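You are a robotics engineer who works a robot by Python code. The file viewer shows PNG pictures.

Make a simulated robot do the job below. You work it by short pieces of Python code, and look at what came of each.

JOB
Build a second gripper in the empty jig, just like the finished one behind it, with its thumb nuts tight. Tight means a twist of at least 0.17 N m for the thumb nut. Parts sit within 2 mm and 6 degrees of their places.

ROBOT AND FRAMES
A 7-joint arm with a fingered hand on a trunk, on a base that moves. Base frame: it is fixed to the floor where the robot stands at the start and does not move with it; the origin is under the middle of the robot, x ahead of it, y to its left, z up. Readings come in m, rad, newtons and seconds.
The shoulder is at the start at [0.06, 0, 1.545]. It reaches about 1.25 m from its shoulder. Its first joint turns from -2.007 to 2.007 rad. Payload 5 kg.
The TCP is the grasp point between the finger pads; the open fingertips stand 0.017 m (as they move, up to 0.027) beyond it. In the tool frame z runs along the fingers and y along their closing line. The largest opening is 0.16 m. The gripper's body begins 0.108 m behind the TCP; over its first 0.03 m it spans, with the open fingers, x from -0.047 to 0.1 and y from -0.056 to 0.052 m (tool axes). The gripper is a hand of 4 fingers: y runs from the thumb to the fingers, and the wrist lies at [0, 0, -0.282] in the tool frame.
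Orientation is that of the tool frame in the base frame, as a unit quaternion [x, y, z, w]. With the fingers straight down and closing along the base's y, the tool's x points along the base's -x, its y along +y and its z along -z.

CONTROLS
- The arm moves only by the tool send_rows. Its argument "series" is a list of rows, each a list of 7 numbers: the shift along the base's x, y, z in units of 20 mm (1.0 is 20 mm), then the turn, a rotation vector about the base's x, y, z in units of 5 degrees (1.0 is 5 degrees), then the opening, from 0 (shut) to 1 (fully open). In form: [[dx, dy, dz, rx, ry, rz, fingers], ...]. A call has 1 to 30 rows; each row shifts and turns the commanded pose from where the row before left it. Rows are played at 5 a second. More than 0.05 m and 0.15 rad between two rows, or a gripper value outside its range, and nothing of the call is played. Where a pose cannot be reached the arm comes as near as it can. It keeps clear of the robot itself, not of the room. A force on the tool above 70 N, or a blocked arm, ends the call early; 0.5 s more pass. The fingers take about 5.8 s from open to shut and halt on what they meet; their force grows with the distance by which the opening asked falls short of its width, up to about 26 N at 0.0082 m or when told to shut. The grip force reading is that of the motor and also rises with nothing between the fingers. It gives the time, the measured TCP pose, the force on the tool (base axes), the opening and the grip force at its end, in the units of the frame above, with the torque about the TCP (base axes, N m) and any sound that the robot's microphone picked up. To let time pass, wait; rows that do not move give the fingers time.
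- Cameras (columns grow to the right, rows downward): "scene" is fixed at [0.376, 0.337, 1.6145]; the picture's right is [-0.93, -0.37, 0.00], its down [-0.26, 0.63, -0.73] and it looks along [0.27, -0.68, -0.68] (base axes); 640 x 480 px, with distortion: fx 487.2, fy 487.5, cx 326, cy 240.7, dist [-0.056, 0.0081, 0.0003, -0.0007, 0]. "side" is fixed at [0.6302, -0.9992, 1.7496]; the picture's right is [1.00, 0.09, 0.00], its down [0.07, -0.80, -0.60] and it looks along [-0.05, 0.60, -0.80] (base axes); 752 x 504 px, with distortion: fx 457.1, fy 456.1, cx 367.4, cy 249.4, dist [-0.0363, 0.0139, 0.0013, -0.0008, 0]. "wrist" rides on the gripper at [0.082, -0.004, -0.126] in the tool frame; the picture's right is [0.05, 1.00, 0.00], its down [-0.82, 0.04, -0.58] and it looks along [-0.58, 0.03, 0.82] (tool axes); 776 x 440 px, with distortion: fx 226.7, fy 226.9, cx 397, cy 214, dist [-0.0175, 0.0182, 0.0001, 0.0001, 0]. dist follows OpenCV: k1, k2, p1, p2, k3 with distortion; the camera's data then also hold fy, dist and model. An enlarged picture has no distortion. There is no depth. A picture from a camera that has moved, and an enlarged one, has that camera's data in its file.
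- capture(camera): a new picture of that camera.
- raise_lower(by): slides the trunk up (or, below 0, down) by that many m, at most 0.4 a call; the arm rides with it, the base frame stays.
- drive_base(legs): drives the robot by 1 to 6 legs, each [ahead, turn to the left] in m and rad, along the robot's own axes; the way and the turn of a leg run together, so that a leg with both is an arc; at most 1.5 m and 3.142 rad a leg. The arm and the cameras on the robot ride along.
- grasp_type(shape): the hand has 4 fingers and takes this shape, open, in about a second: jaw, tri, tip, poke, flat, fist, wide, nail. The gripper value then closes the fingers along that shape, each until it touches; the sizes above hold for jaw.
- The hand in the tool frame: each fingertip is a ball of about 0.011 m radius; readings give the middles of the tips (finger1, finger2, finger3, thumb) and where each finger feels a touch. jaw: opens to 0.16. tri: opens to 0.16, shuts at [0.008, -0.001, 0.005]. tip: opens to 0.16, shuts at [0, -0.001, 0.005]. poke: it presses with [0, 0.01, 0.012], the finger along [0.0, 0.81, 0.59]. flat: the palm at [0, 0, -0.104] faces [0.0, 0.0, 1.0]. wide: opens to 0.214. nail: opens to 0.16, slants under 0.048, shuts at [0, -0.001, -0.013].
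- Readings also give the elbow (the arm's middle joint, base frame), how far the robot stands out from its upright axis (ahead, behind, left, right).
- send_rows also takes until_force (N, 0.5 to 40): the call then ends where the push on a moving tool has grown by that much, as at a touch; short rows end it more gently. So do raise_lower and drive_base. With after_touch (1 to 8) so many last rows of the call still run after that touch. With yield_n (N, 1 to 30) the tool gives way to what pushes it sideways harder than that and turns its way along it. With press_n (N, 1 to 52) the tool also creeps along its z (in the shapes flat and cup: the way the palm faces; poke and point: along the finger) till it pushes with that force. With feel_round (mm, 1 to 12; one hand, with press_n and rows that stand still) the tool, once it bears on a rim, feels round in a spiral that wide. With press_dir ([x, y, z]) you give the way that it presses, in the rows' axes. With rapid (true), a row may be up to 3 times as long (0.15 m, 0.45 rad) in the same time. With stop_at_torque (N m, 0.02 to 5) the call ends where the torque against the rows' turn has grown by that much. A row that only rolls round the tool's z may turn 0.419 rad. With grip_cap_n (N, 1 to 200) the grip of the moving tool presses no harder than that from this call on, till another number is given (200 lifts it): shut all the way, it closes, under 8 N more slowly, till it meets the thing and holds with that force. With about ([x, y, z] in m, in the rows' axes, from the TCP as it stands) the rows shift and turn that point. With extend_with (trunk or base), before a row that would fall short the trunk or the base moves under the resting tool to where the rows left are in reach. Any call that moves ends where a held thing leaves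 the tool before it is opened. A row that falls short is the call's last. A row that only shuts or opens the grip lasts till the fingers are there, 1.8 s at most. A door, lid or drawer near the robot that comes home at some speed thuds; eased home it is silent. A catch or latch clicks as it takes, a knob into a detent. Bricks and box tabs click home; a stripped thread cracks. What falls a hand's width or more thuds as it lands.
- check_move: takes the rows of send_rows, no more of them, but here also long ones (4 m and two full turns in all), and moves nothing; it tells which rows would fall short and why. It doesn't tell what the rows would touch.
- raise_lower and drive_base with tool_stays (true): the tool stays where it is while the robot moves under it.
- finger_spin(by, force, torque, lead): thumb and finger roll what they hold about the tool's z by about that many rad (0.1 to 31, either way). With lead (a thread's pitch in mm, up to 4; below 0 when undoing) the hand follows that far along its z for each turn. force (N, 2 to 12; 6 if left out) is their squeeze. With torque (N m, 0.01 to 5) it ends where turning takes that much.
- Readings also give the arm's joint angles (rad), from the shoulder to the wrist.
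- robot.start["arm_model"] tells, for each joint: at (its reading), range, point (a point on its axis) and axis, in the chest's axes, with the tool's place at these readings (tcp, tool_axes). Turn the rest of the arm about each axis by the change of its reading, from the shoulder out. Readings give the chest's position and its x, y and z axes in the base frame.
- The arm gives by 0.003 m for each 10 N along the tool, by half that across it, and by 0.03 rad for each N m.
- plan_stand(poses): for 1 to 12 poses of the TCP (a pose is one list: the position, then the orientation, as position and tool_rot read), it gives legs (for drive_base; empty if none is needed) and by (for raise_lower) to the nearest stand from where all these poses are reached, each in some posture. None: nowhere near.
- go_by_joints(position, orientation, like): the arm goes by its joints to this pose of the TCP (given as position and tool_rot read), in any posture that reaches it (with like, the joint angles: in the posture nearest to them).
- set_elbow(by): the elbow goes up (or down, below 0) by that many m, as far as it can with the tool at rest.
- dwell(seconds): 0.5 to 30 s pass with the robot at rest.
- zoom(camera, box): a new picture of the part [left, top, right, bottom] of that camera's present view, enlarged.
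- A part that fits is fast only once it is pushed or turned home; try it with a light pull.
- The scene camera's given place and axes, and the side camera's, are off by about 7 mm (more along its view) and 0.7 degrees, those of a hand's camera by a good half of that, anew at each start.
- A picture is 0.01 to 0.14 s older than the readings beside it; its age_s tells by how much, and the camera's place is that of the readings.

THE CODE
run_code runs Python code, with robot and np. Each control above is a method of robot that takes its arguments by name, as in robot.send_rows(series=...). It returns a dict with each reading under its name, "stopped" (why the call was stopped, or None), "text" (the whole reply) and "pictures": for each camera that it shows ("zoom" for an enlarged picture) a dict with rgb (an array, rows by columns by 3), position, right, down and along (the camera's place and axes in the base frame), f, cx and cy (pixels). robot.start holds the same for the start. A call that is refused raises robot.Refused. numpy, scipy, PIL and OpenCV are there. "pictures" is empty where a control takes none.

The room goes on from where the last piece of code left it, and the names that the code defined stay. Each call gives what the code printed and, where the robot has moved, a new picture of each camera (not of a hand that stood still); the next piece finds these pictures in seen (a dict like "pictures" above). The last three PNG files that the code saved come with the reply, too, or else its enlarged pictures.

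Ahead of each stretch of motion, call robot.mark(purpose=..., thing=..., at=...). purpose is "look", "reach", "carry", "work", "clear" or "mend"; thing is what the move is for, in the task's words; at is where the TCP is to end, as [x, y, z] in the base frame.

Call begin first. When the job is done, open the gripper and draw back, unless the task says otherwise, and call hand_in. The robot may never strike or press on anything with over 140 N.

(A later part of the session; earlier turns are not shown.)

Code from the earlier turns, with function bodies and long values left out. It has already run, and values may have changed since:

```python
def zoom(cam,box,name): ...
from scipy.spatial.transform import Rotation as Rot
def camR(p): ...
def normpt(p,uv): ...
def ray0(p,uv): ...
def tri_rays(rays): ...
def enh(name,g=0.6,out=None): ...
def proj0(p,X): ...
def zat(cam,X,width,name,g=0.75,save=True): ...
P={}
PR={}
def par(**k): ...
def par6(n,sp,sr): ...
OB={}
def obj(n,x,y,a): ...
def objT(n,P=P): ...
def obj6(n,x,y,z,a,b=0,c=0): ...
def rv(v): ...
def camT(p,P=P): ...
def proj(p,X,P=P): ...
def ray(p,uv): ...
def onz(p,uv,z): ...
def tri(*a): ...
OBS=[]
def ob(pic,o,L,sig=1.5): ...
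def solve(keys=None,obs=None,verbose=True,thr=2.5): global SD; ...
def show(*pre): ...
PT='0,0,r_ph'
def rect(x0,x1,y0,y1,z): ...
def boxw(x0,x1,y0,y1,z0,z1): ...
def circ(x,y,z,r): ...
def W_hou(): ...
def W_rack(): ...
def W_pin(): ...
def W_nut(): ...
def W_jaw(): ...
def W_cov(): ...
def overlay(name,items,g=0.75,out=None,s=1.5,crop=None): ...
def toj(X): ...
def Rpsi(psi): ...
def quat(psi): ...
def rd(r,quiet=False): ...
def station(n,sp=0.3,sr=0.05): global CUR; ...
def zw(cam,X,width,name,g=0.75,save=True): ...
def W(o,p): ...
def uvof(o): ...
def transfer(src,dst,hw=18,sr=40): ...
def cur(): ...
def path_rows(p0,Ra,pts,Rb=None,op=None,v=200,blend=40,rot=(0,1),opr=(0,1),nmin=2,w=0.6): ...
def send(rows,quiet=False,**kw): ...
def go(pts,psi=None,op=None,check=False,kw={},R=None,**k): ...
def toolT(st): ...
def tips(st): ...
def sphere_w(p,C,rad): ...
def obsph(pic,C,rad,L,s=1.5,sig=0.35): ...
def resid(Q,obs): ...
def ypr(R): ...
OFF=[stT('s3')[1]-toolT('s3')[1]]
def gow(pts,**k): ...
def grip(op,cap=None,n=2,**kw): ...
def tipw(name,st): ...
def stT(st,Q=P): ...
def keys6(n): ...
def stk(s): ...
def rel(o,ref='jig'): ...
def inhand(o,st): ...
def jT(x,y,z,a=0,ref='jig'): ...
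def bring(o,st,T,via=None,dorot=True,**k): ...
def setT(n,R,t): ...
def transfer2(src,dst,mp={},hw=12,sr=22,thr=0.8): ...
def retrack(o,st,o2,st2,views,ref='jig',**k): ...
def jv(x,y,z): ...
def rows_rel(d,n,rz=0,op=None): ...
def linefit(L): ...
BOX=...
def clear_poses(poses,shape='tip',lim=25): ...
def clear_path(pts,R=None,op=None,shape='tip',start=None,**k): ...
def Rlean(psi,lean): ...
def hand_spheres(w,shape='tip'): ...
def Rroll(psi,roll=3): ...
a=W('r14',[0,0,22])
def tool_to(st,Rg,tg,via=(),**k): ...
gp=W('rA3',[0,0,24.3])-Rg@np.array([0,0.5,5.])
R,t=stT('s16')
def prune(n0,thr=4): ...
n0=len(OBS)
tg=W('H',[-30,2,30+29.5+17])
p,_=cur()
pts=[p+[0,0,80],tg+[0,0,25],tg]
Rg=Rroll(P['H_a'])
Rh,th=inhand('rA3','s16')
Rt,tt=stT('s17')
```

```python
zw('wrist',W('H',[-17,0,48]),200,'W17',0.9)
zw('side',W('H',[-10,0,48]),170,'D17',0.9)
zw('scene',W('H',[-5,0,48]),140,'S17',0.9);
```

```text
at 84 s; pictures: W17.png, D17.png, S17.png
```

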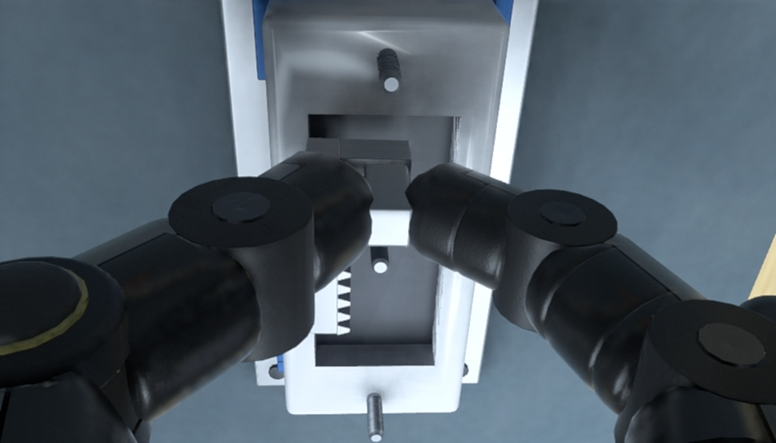

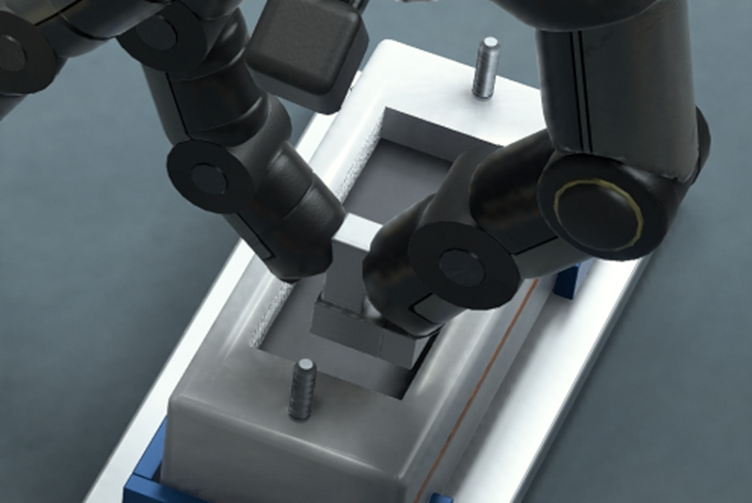

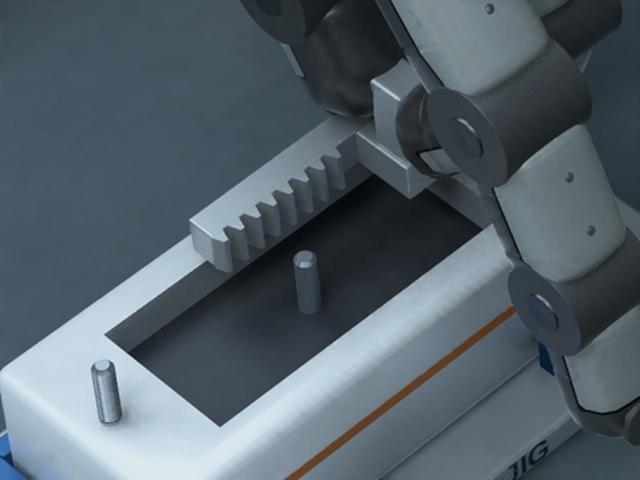

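```python
n0=len(OBS)
ob('HS','H',[('-h_st,0,h_sz',(470,78)),('h_st,0,h_sz',(153,305.5)),('0,0,h_pz',(319,217)),('-h_px,-h_py,h_z',(387,113)),('-h_px,h_py,h_z',(483,182)),('h_px,h_py,h_z',(250,356)),('h_px,-h_py,h_z',(154,281)),('-h_px,-h_py,h_fz',(388,139))],1.0)
ob('HD','H',[('-h_st,0,h_sz',(309,335.5)),('h_st,0,h_sz',(453,84)),('0,0,h_pz',(379,233)),('h_px,h_py,h_z',(371,134)),('h_px,-h_py,h_z',(489,174.5)),('-h_px,-h_py,h_z',(384.5,364))],1.0)
P['H_b']=P['H_c']=0.0
solve(['H_x','H_y','H_z','H_a'],OBS[n0:]);print(rel('H'))
n0=len(OBS)
ob('W17','H',[('-h_st,0,h_sz',(391.5,84.5)),('0,0,h_pz',(380.5,267)),('h_st,0,h_sz',(376,437)),('-h_px,-h_py,h_z',(307,114)),('-h_px,h_py,h_z',(460.5,116.5)),('h_px,h_py,h_z',(435.5,366)),('h_px,-h_py,h_z',(315,366.5))],0.8)
ob('W17','r17',[('-r_bx,r_by,0',(409,140)),('-r_bx,-r_yi,0',(339,138.5)),('-r_bx,r_by,r_h',(411,160)),('r_t0+7*r_p,-r_yt,r_h',(350,330.5)),('r_L,-r_yi,r_h',(336.5,334))],0.8)
ob('S17','r17',[('r_L,-r_yo,r_h',(189,220)),('r_L,-r_yo,0',(193,249)),('r_bx,r_by,r_h',(408,167)),('r_bx,r_by,0',(409,199)),('r_bx,-r_yi,r_h',(357,133)),('5,-5,r_ph',(370,81))],1.2)
ob('D17','r17',[('-r_bx,r_by,0',(310,332)),('-r_bx,r_by,r_h',(315,301)),('-r_bx,-r_yo,0',(410,370))],1.2)
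solve(keys6('r17')+stk('s17'),OBS[n0:]);print(rel('r17','H'),rel(stT('s17'),'H'));show('r17')
overlay('S17',[('r17',W_rack()),('H',W_hou())],0.8);overlay('W17',[('r17',W_rack()),('H',W_hou())],0.8,s=2.5,crop=(230,30,550,443))
```

```text
rms 0.5602607028118874
(array([-0.26, -0.57,  8.09]), array([0.07, 0.  , 0.  ]))
rms 0.7172399131510462
(array([-32.58,  -0.28,  46.97]), array([-0.52,  1.21,  0.77])) (array([-32.3 ,  -0.29,  76.  ]), array([179.64,  -0.09, 176.89]))
r17_x=693.96(0.09)  r17_y=-238.48(0.12)  r17_z=914.93(0.16)  r17_a=68.18(0.19)  r17_b=1.21(0.38)  r17_c=0.77(0.56)
at 84 s; pictures: S17_o.png, W17_o.png
```

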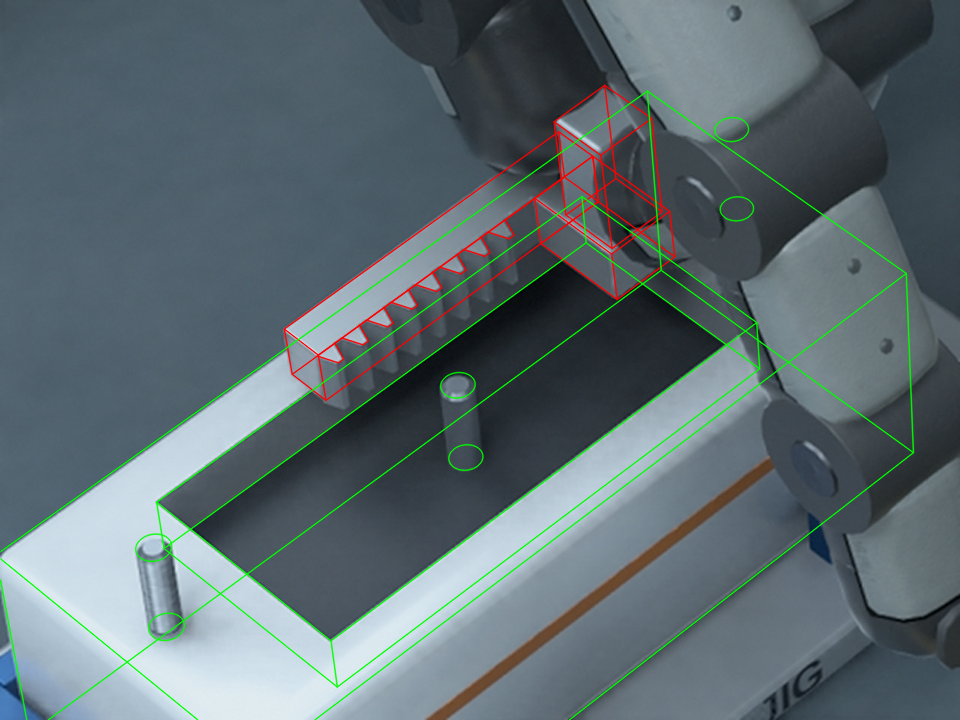

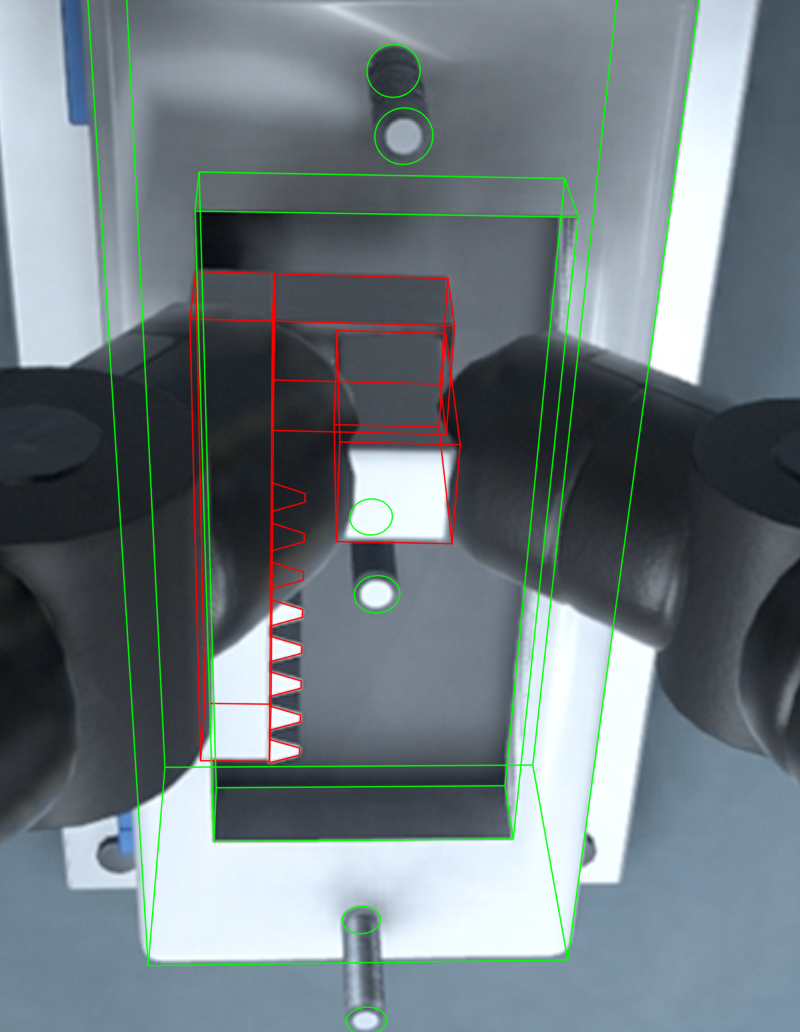

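```python
def retrack(o,st,o2,st2,views,ref='H',hs=True,**k):
    Rh,th=inhand(o,st); station(st2,1.2,0.15)
    for i in range(6): P[f'{st2}_{i}']=P[f'{st}_{i}']
    Rt,tt=stT(st2); setT(o2,Rt@Rh,tt+Rt@th); n=len(OBS)
    for q in 'abc': PR[o2+'_'+q]=(P[o2+'_'+q],2.0)
    for src,cam,X,w in views:
        zw(cam,X,w,cam+'_'+st2,save=False); transfer2(src,cam+'_'+st2,{o:o2,**ALIAS(o2)},**k)
    solve(keys6(o2)+stk(st2),OBS[n:],verbose=False);m=len(OBS);prune(n,3.5);print('pruned',m-len(OBS))
    solve(keys6(o2)+stk(st2),OBS[n:]); print(o2,rel(o2,ref),'sd',np.round([SD[q] for q in keys6(o2)],2),'\n tool',rel(stT(st2),ref),'off',(stT(st2)[1]-cur()[0]).round(2))
HELD=['r17']
def ALIAS(o2): return {h:o2 for h in HELD}
bring('r17','s17',jT(-30,2.2,32.5,0,'H'),via=[(0,0,11)],v=20,blend=3,kw=dict(until_force=4))
V=[('W17','wrist',W('H',[-17,0,42]),200),('D17','side',W('H',[-10,0,48]),170),('S17','scene',W('H',[-5,0,48]),140)]
retrack('r17','s17','r18','s18',V,sr=12,thr=0.7)
overlay('scene_s18',[('r18',W_rack()),('H',W_hou())],0.8);overlay('wrist_s18',[('r18',W_rack()),('H',W_hou())],0.8,s=2.5,crop=(230,30,550,443))
```

```text
shift [ -1.96   2.88 -14.47] turn [ 0.85 -1.16  0.53]
t 85.7 pos [ 693.  -234.5  931.2] ypr [68.95 -0.77  2.53] F [0.0, -0.7, -1.1] T [0.0, 0.0, 0.02] open 0.0066 ff 12.3 stop None
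    fingertips: [[0.0297, 0.1005, 0.0036], [0.0, 0.0118, 0.0057], [-0.0297, 0.0948, 0.0034], [-0.0002, -0.015, 0.004]] | touch: [-, [0.0002, 0.0033, 0.0047], -, [0.0005, -0.006, 0.0041]] | joint angles: [-1.133, 0.85, -0.55, 2.082, -2.173, -0.538, -0.445] | joints allow a turn about the tool's z of: [3.665, -3.142]
    err [ 0.16  1.52 -0.23]
  wrist_s18 8 [2.2629 0.3732]
  side_s18 2 [ 4.9246 -3.0362]
  scene_s18 4 [-0.358  -3.6884]
pruned 2
rms 0.6786883381689146
r18 (array([-28.92,   2.94,  33.44]), array([-0.06,  0.96, -1.29])) sd [0.22 0.2  0.24 0.28 0.52 1.08] 
 tool (array([-28.78,   3.48,  61.85]), array([-179.78,    0.73,  177.38])) off [-1.16  0.94 -1.39]
at 86 s; pictures: scene, wrist, side, scene_s18_o.png, wrist_s18_o.png
```

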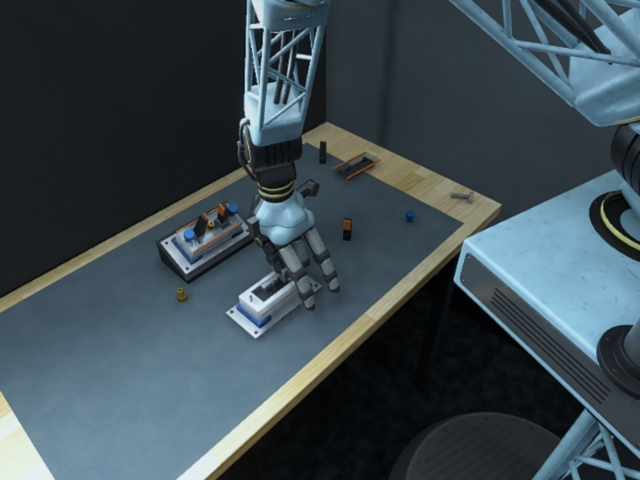

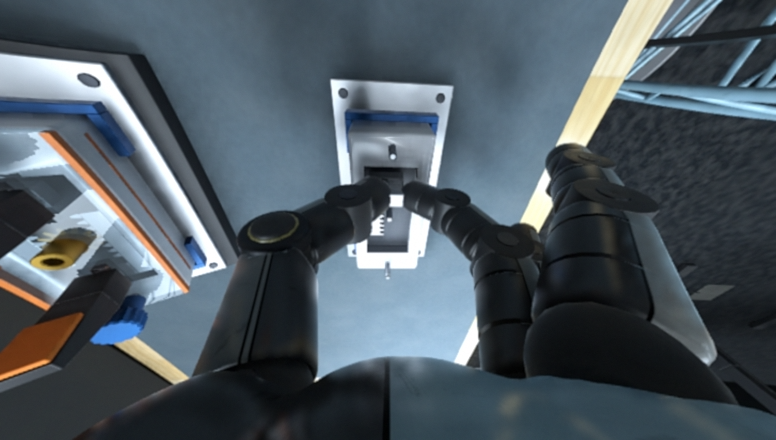

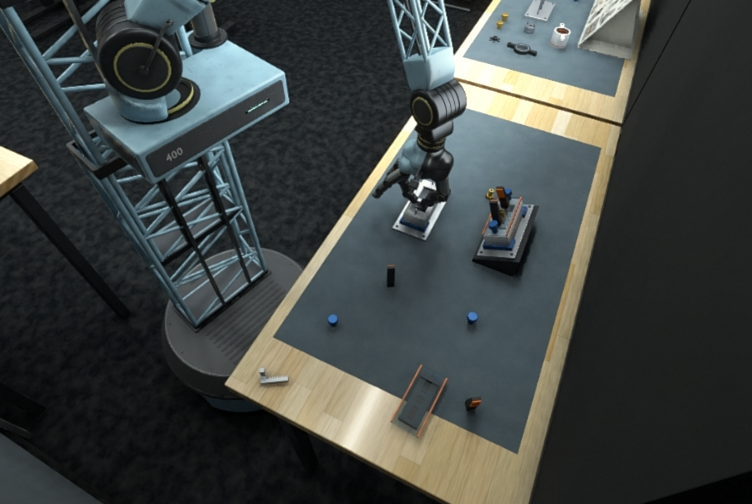

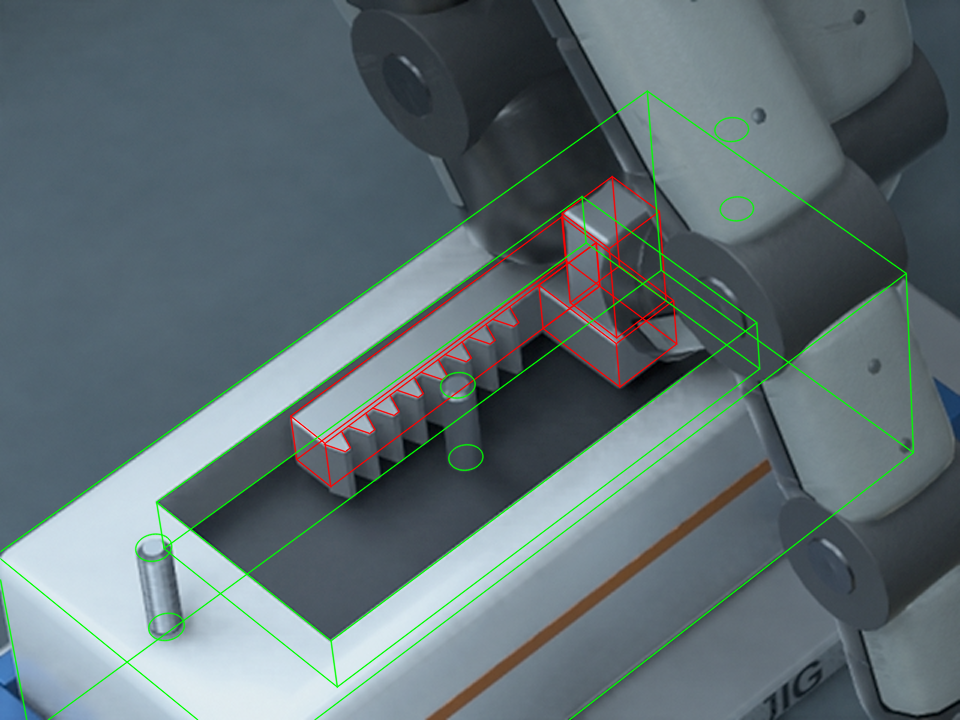

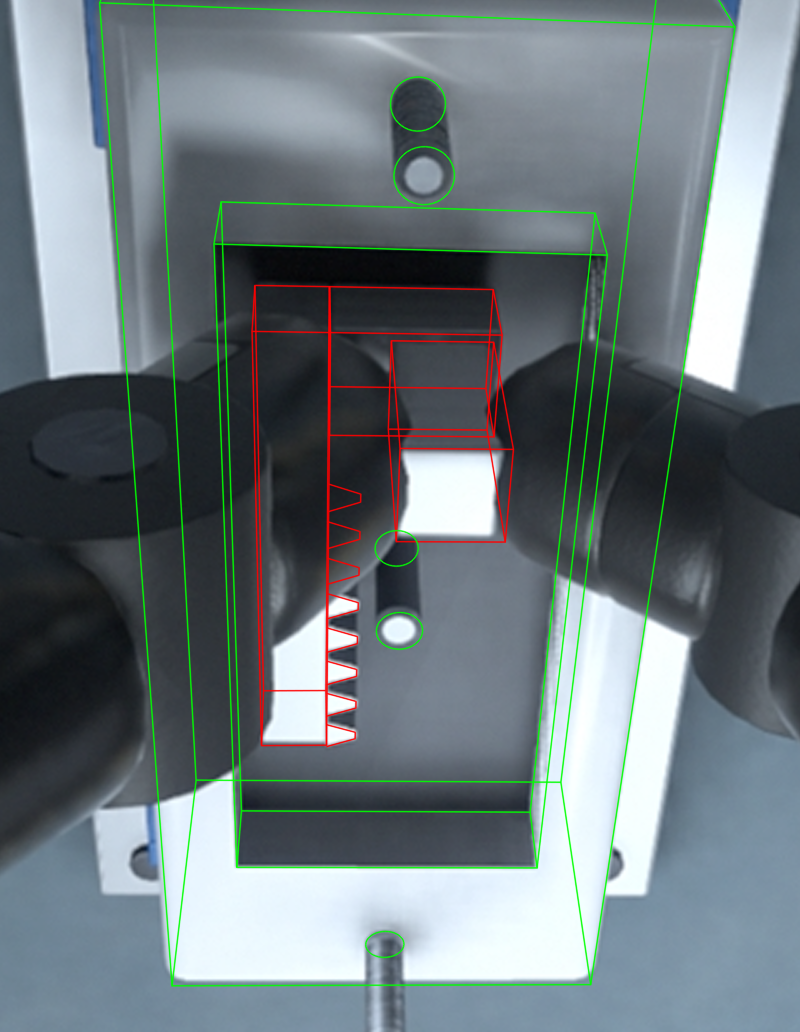

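```python
def attach(o2,st2,Rh,th,sp=0.3,sr=0.5):
    par6(o2+'_d',sp,sr)
    def f(Q):
        Rt,tt=stT(st2,Q);D=rv([Q[f'{o2}_d{i}'] for i in range(3,6)]);c=np.array([0,0,5.])
        return Rt@D@Rh,tt+Rt@(c+D@(th-c)+np.array([Q[f'{o2}_d{i}'] for i in range(3)]))
    OB[o2]=f; return [f'{o2}_d{i}' for i in range(6)]
def retrack(o,st,o2,st2,views,ref='H',sp=0.3,sr_=0.5,extra=[],**k):
    Rh,th=inhand(o,st); station(st2,1.2,0.15)
    for i in range(6): P[f'{st2}_{i}']=P[f'{st}_{i}']
    ks=attach(o2,st2,Rh,th,sp,sr_)+stk(st2)+extra; n=len(OBS)
    for src,cam,X,w in views:
        zw(cam,X,w,cam+'_'+st2,save=False); transfer2(src,cam+'_'+st2,{o:o2,**ALIAS(o2)},**k)
    solve(ks,OBS[n:],verbose=False);m=len(OBS);prune(n,3.5);print('pruned',m-len(OBS))
    solve(ks,OBS[n:]); print(o2,rel(o2,ref),'slip',np.round([P[q] for q in ks[:6]],2),'\n tool',rel(stT(st2),ref),'off',(stT(st2)[1]-cur()[0]).round(2))
def hv(x,y,z): return objT('H')[0]@np.array([x,y,z],float)
send(rows_rel(hv(-1.1,-3.3,-2.2),4))
retrack('r17','s17','r19','s19',V,sr=12,thr=0.7)
overlay('scene_s19',[('r19',W_rack()),('H',W_hou())],0.8);overlay('wrist_s19',[('r19',W_rack()),('H',W_hou())],0.8,s=2.5,crop=(230,30,550,443))
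```

```text
t 86.7 pos [ 695.7 -235.1  929.1] ypr [68.95 -0.77  2.53] F [0.5, 0.6, -0.3] T [-0.01, 0.01, 0.0] open 0.0066 ff 12.2 stop None
    fingertips: [[0.0297, 0.1005, 0.0036], [0.0, 0.0118, 0.0057], [-0.0297, 0.0948, 0.0034], [-0.0002, -0.015, 0.004]] | touch: [-, [-0.0002, 0.0046, 0.0051], -, [0.0, -0.0063, 0.0037]] | joint angles: [-1.127, 0.855, -0.55, 2.075, -2.173, -0.539, -0.449] | joints allow a turn about the tool's z of: [3.665, -3.142]
  wrist_s19 7 [-0.8101  2.7954]
  side_s19 1 [-3.2466  3.5091]
  scene_s19 4 [ 4.746 -2.533]
pruned 0
rms 0.9037472222168292
r19 (array([-29.23,   0.2 ,  30.68]), array([-0.32,  0.34,  0.29])) slip [ 0.01  0.16 -0.08  0.02 -0.1   0.3 ] 
 tool (array([-29.37,   0.28,  59.62]), array([-179.85,    0.71,  177.36])) off [-1.1  -0.18 -1.52]
at 87 s; pictures: scene, wrist, side, scene_s19_o.png, wrist_s19_o.png
```

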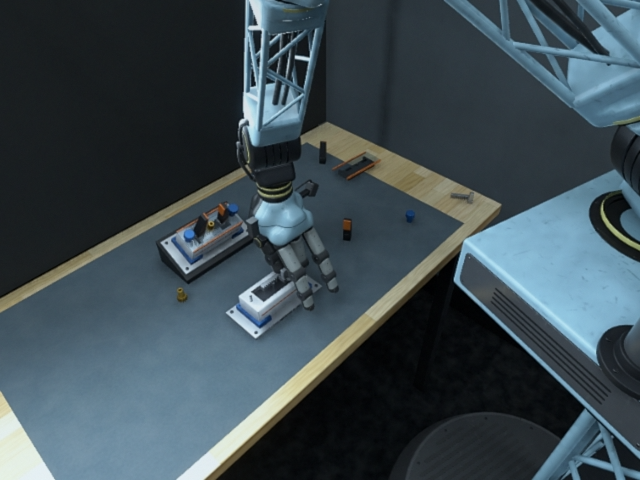

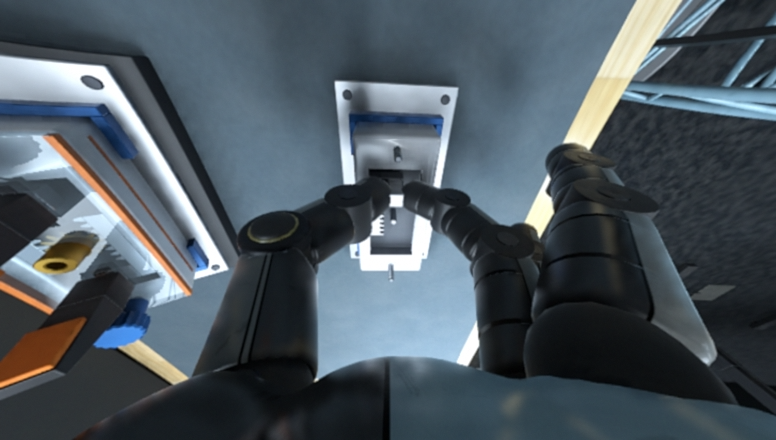

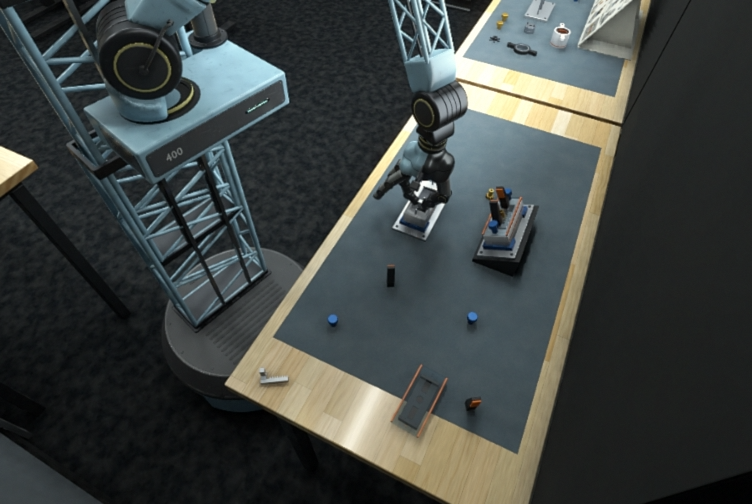

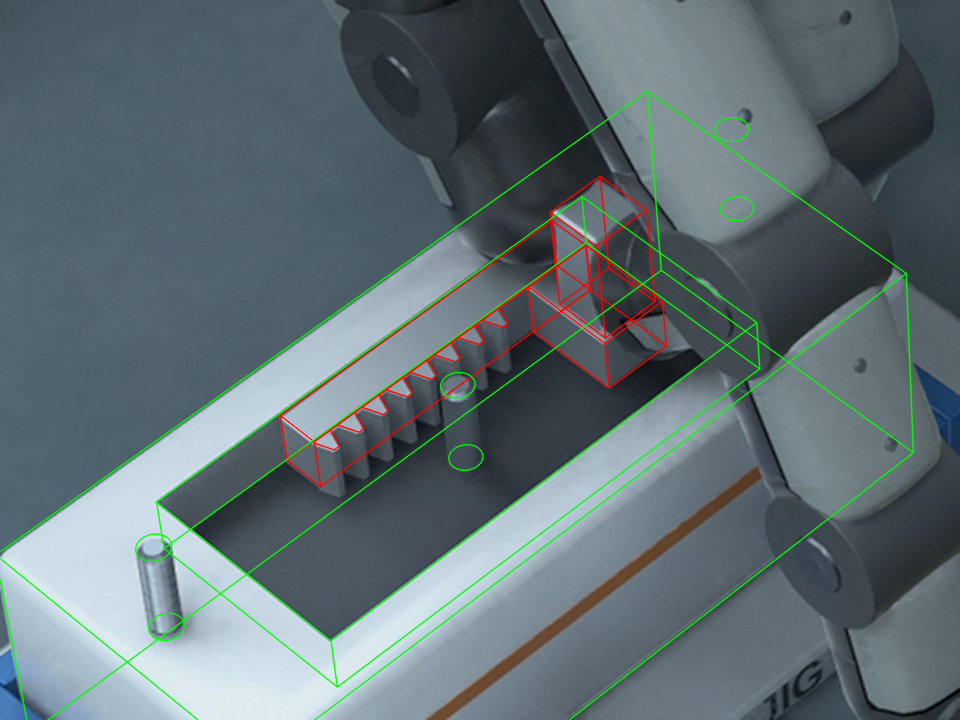

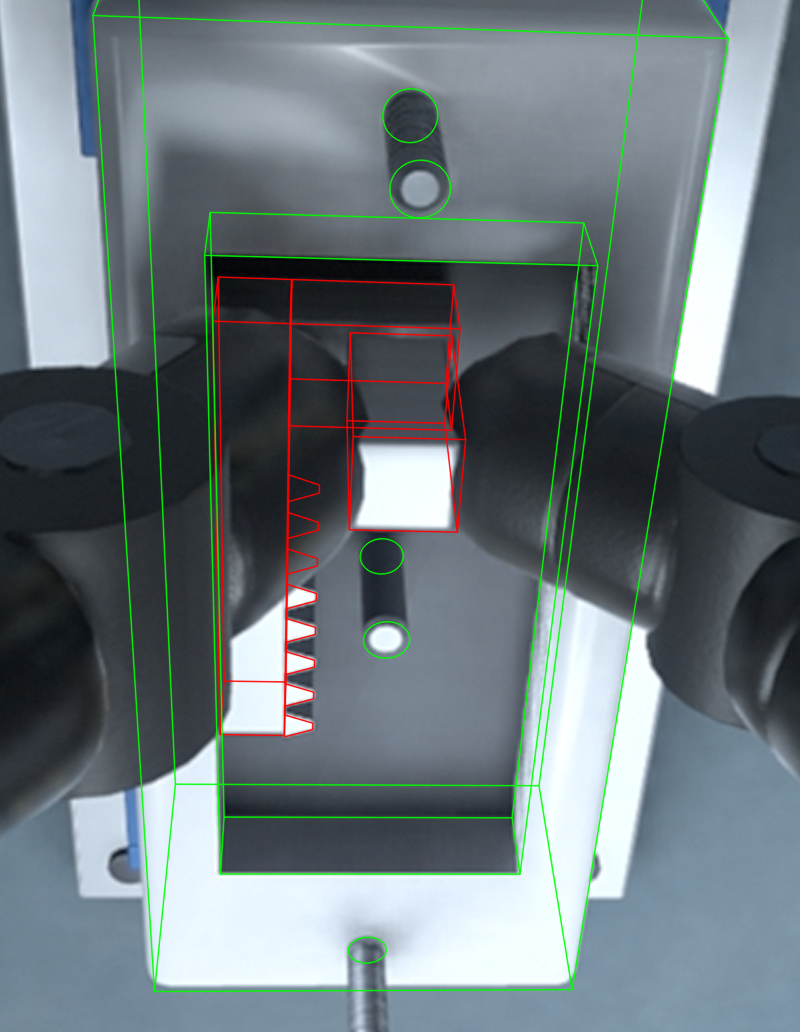

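```python
send(rows_rel(hv(-0.7,-0.7,-0.8),2))
robot.mark(purpose='clear',thing='rack',at=list((cur()[0]+[0,0,40])/1000))
grip(0.02,n=1)
retrack('r19','s19','r20','s20',V,sp=1.0,sr_=2.0,sr=12,thr=0.7)
overlay('scene_s20',[('r20',W_rack()),('H',W_hou())],0.8);overlay('wrist_s20',[('r20',W_rack()),('H',W_hou())],0.8,s=2.5,crop=(230,30,550,443))
```

```text
t 87.2 pos [ 695.8 -237.6  928. ] ypr [68.95 -0.77  2.53] F [-0.7, 0.0, -1.2] T [0.01, -0.01, 0.01] open 0.0066 ff 11.8 stop None
    fingertips: [[0.0297, 0.1005, 0.0036], [0.0, 0.0118, 0.0057], [-0.0297, 0.0948, 0.0034], [-0.0002, -0.015, 0.004]] | touch: [-, [-0.0003, 0.0042, 0.0052], -, [0.0001, -0.0058, 0.0046]] | joint angles: [-1.124, 0.855, -0.548, 2.075, -2.171, -0.539, -0.452] | joints allow a turn about the tool's z of: [3.665, -3.142]
t 89.0 pos [ 696.1 -237.3  927.8] ypr [68.95 -0.77  2.53] F [0.5, 0.3, 0.5] T [0.01, -0.02, 0.01] open 0.0238 ff 0.1 stop None
    mean force: [-0.28, 0.09, 0.1] | fingertips: [[0.0303, 0.1249, -0.0147], [0.0004, 0.0204, 0.0066], [-0.0297, 0.1255, -0.0146], [-0.0001, -0.0271, 0.0045]] | joint angles: [-1.124, 0.857, -0.548, 2.075, -2.171, -0.538, -0.452] | joints allow a turn about the tool's z of: [3.665, -3.142]
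  wrist_s20 5 [2.628  0.0773]
  side_s20 0 None
  scene_s20 4 [-2.835   2.9138]
pruned 0
rms 0.8279511975787461
r20 (array([-30.34,   0.21,  29.72]), array([-0.78, -0.64,  0.49])) slip [ 0.23  0.36  0.46 -0.26 -1.07  0.46] 
 tool (array([-30.65,  -0.16,  59.1 ]), array([-179.8 ,    0.64,  177.44])) off [-1.55  0.67 -0.74]
at 89 s; pictures: scene, wrist, side, scene_s20_o.png, wrist_s20_o.png
```

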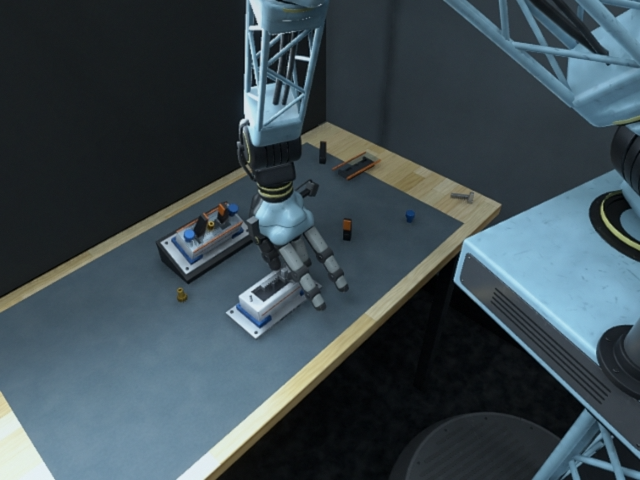

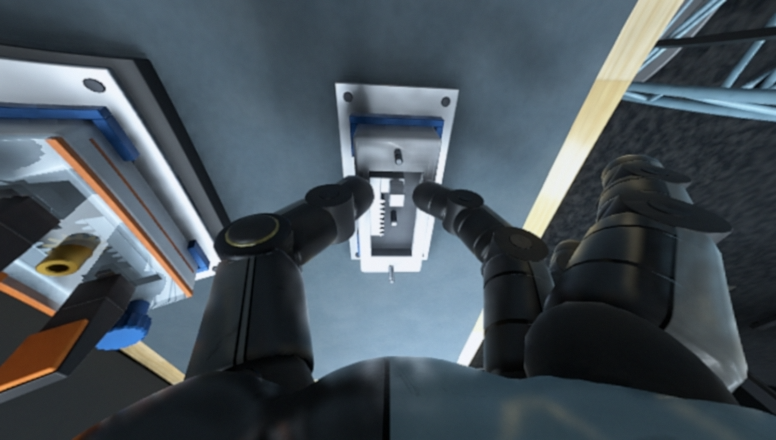

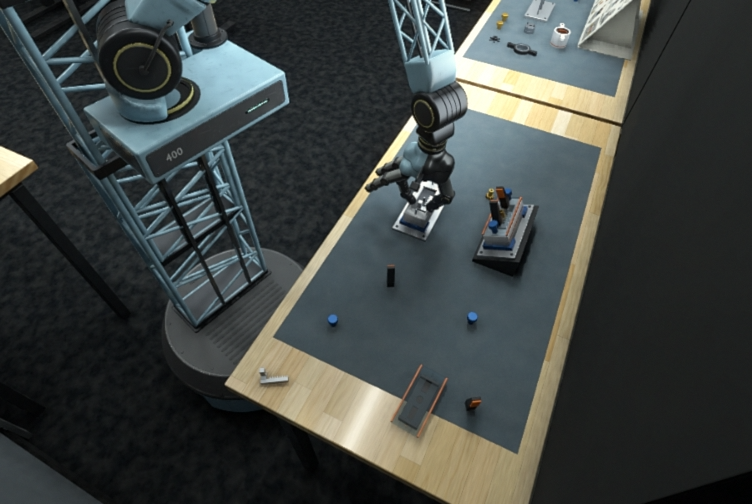

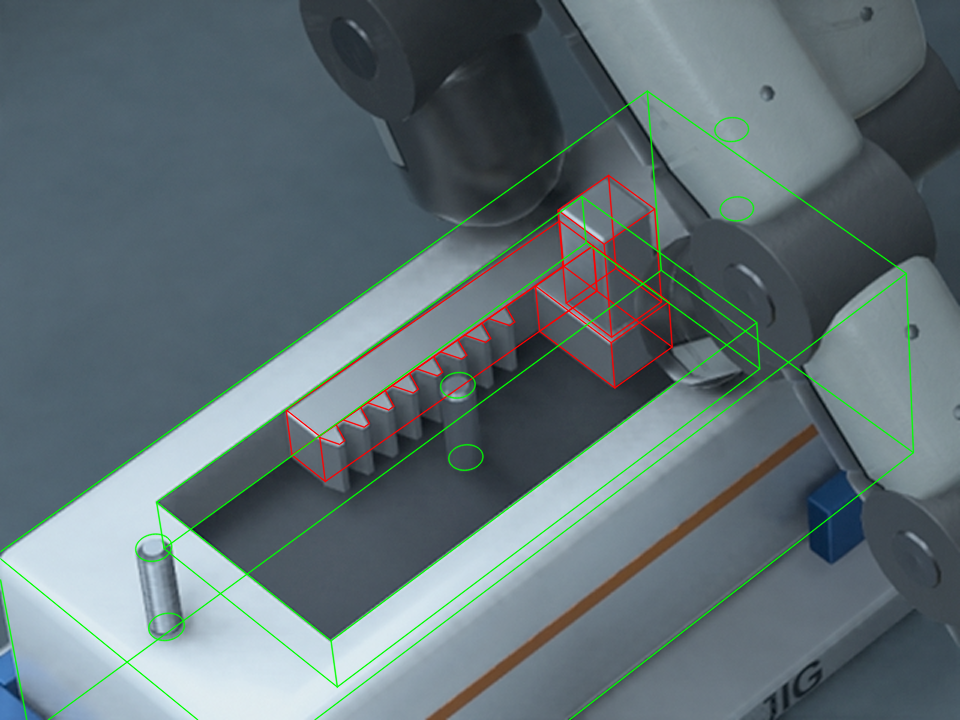

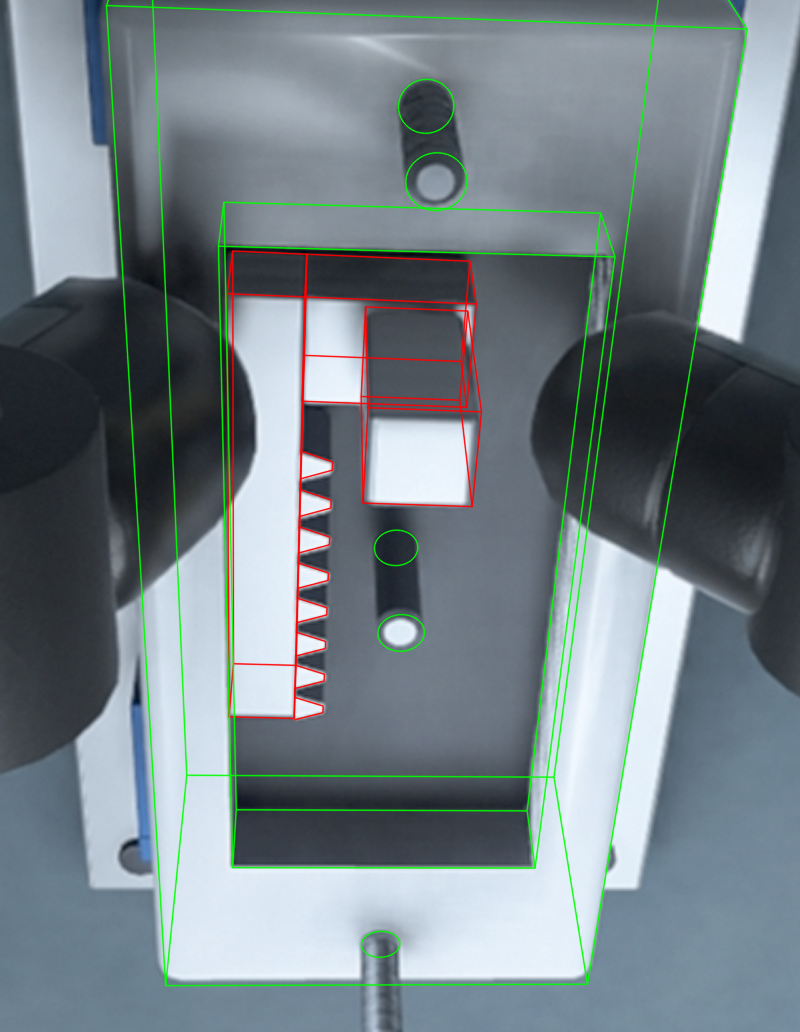

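```python
setT('R1',*objT('r20'));BOX['post1']=('R1',(-5,5,-5,5,0,30))
def checked(pts,R,op=None,shape='tip',**k):
    clear_path(pts,R,op,shape,**{a:b for a,b in k.items() if a!='kw'})
    p0,Ra=cur();rr=np.array(path_rows(p0,Ra,pts,R,op,**{a:b for a,b in k.items() if a!='kw'}));m=int(np.ceil(len(rr)/30))
    txt=robot.check_move(series=[[*map(float,rr[i:i+m,:6].sum(0)),float(rr[i,6])] for i in range(0,len(rr),m)])['text']
    if not txt.startswith('every row'): raise RuntimeError(txt)
    return go(pts,R=R,op=op,**k)
Rg=Rroll(P['rB_a']);a=W('rB',[0,0,0]);p,_=cur()
robot.mark(purpose='reach',thing='second rack',at=list((a+[0,0,29])/1000))
checked([p+[0,0,70],a+[20,30,125],a+[0,0,52]],Rg,0.026,blend=45,rot=(0.1,0.9))
station('s21',1.2,0.15)
zw('wrist',W('rB',[12,-5,18]),130,'rBW21',0.7)
zw('side',W('H',[-5,0,45]),150,'D21',1.1)
zw('scene',W('H',[-5,0,45]),120,'S21',0.9);
```

```text
{'housing': (1.9, 'thumb'), 'stud1': (16.1, 'finger'), 'rB': (13.6, 'thumb'), 'post1': (3.4, 'finger')}
t 93.5 pos [ 393.3 -676.5  911.7] ypr [11.46 -0.53  2.94] F [-0.8, -0.2, 0.5] T [-0.02, -0.01, -0.01] open 0.0238 ff 0.1 stop None
    fingertips: [[0.0303, 0.1249, -0.0147], [-0.0004, 0.0249, 0.0074], [-0.0297, 0.1255, -0.0146], [0.0, -0.0245, 0.0056]] | joint angles: [-0.195, 0.925, -0.696, 2.206, -1.861, -0.597, -0.803] | joints allow a turn about the tool's z of: [3.84, -2.967]
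    err [-2.81 -1.01 -0.16]
at 94 s; pictures: scene, wrist, side, rBW21.png, D21.png, S21.png
```

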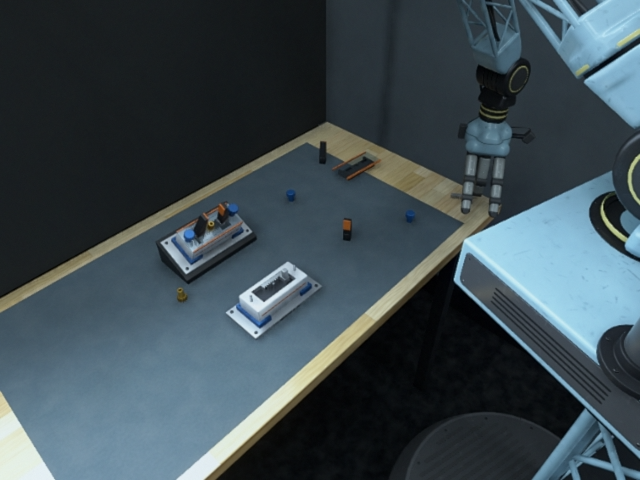

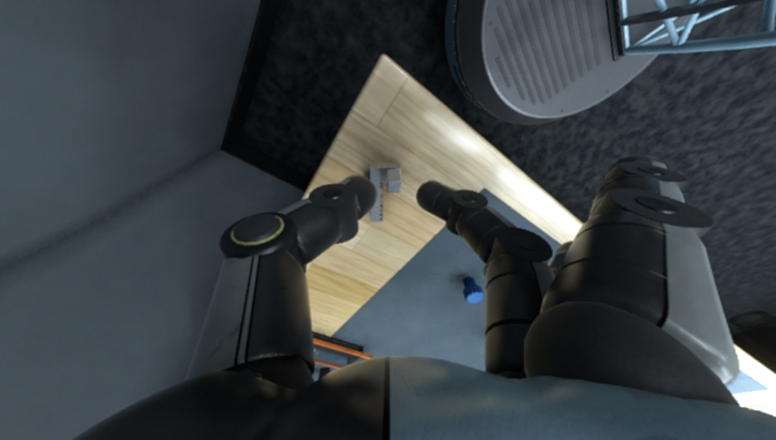

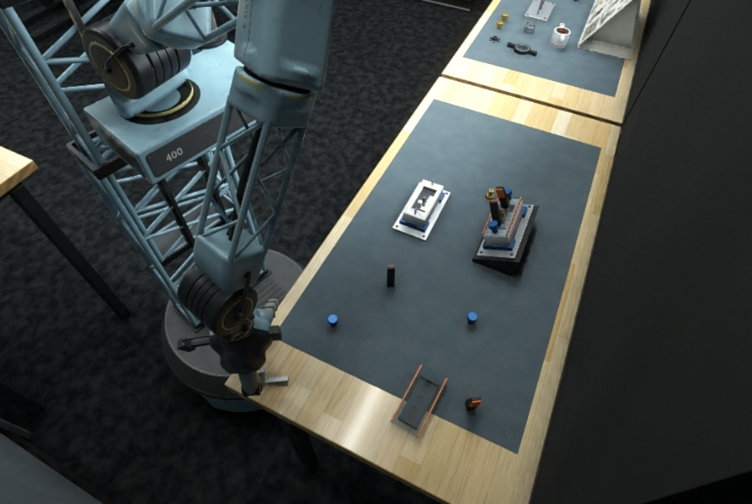

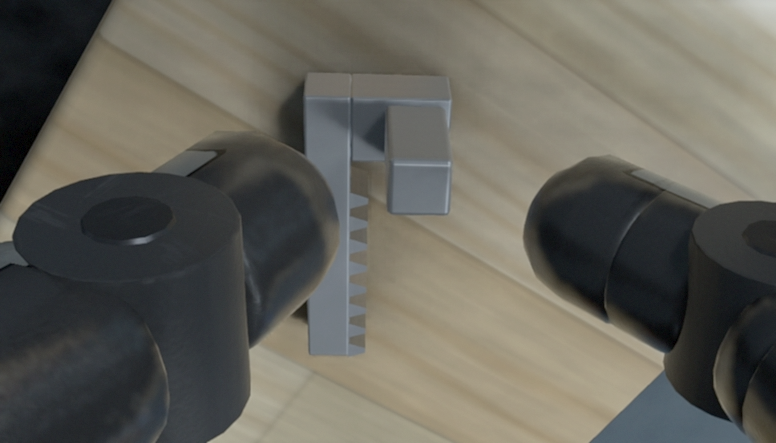

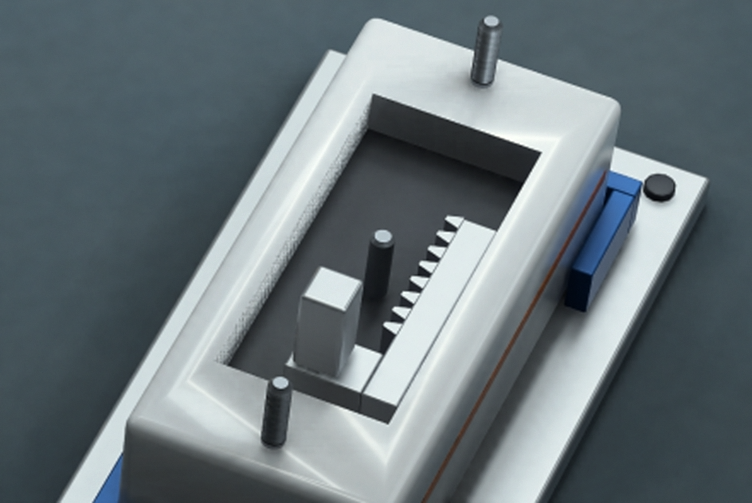

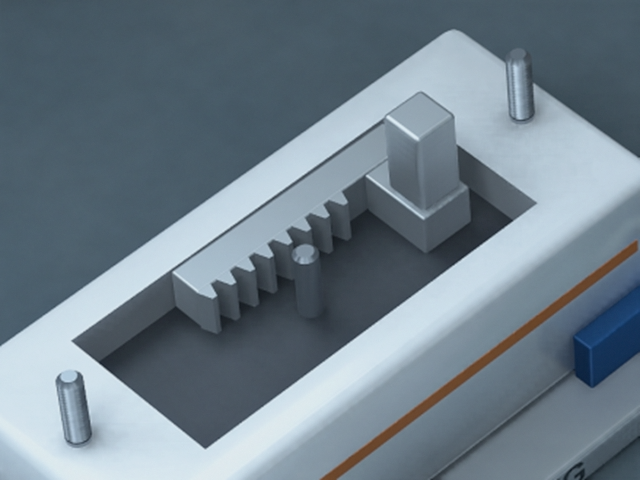

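```python
n0=len(OBS)
ob('D21','H',[('-h_st,0,h_sz',(280,383)),('h_st,0,h_sz',(491,20.5)),('0,0,h_pz',(383,236)),('h_px,h_py,h_z',(373,93)),('h_px,-h_py,h_z',(542,152)),('-h_px,-h_py,h_z',(389,424))],1.0)
ob('D21','R1',[(PT,(331.5,288.5)),('r_L,-r_yi,r_h',(465,219)),('-r_bx,-r_yi,r_h',(361,394)),('r_bx,-r_yi,r_h',(383,355)),('-r_bx,r_by,r_h',(285,366)),('r_t0,-r_yt,r_h',(384.5,324.5)),('r_t0+7*r_p,-r_yt,r_h',(447,218.5))],1.0)
ob('S21','H',[('-h_st,0,h_sz',(518,55)),('h_st,0,h_sz',(68,376.5)),('0,0,h_pz',(305,251)),('-h_px,h_py,h_z',(538,203)),('h_px,h_py,h_z',(205,449)),('h_px,-h_py,h_z',(71,342))],1.0)
ob('S21','R1',[(PT,(419,115)),('r_L,-r_yo,r_h',(171,271)),('r_bx,-r_yi,r_h',(365,175)),('r_bx,r_by,r_h',(426,217)),('-r_bx,r_by,r_h',(469,187)),('r_bx,r_by,0',(427,253))],1.0)
P['R1_b']=P['R1_c']=0.0
solve(['R1_x','R1_y','R1_z','R1_a','H_x','H_y','H_z','H_a'],OBS[n0:]);print(rel('R1','H'),rel('H'))
n0=len(OBS)
ob('rBW21','rB',[(PT,(419,188.5)),('-r_bx,-r_yo,r_h',(304,96)),('-r_bx,-r_yi,r_h',(351.5,97)),('r_L,-r_yo,r_h',(309,355)),('r_L,-r_yi,r_h',(348,355.5)),('-r_bx,-r_yo,0',(306.5,72)),('-r_bx,r_by,0',(448,76)),('-r_bx,r_by,r_h',(451.5,100))],1.0)
solve(stk('s21'),OBS[n0:]);print(stT('s21')[1]-cur()[0])
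Rg=Rroll(P['rB_a'])
gp=W('rB',[0,0,24.6])-Rg@np.array([0,0,5.])
tool_to('s21',Rg,gp,via=[(0,0,8)],op=0.02,v=40)
station('s22',1.2,0.15);n0=len(OBS)
for i in range(6): P[f's22_{i}']=P[f's21_{i}']
zw('wrist',W('rB',[12,-5,18]),130,'rBW22',0.7,save=False);transfer2('rBW21','rBW22',sr=14,thr=0.7)
solve(stk('s22'),OBS[n0:]);prune(n0);solve(stk('s22'),OBS[n0:]);R,t=stT('s22');print(rel((R,t+R@[0,0,5]),'rB'))
overlay('rBW22',[('rB',W_rack()),tipw('rBW22','s22')],0.7)
```

```text
rms 0.6787139248938748
  out S21 R1 r_bx,r_by,r_h [-2.1214  1.4674]
(array([-30.48,  -0.02,  29.83]), array([-0.73,  0.  ,  0.  ])) (array([-0.2 ,  0.26,  8.02]), array([-0.26,  0.  ,  0.  ]))
rms 0.5013862373355381
[ 0.876   1.2557 -1.4888]
t 94.6 pos [ 398.2 -676.3  890.1] ypr [11.13 -0.05  2.87] F [1.2, -0.2, 0.2] T [-0.02, -0.01, 0.01] open 0.0193 ff 0.1 stop None
    fingertips: [[0.0303, 0.1249, -0.0147], [0.0003, 0.0208, 0.0056], [-0.0301, 0.1245, -0.0151], [-0.0004, -0.0221, 0.0045]] | joint angles: [-0.183, 0.96, -0.667, 2.19, -1.82, -0.576, -0.815] | joints allow a turn about the tool's z of: [3.84, -2.967]
    err [ 2.92  0.71 -0.85]
  rBW22 6 [-11.0701  -0.9755]
rms 3.036111762670616
  out rBW22 rB 0,0,r_ph [-2.6074  2.1985]
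  out rBW22 rB -r_bx,-r_yo,r_h [-0.0978  9.1433]
  out rBW22 rB -r_bx,-r_yo,0 [ 1.4812 -2.8239]
rms 1.598131728717525
  out rBW22 rB 0,0,r_ph [-3.0597  3.3285]
(array([ 0.68,  0.46, 25.46]), array([179.88,  -0.1 , 177.01]))
at 95 s; pictures: scene, wrist, side, rBW22_o.png
```

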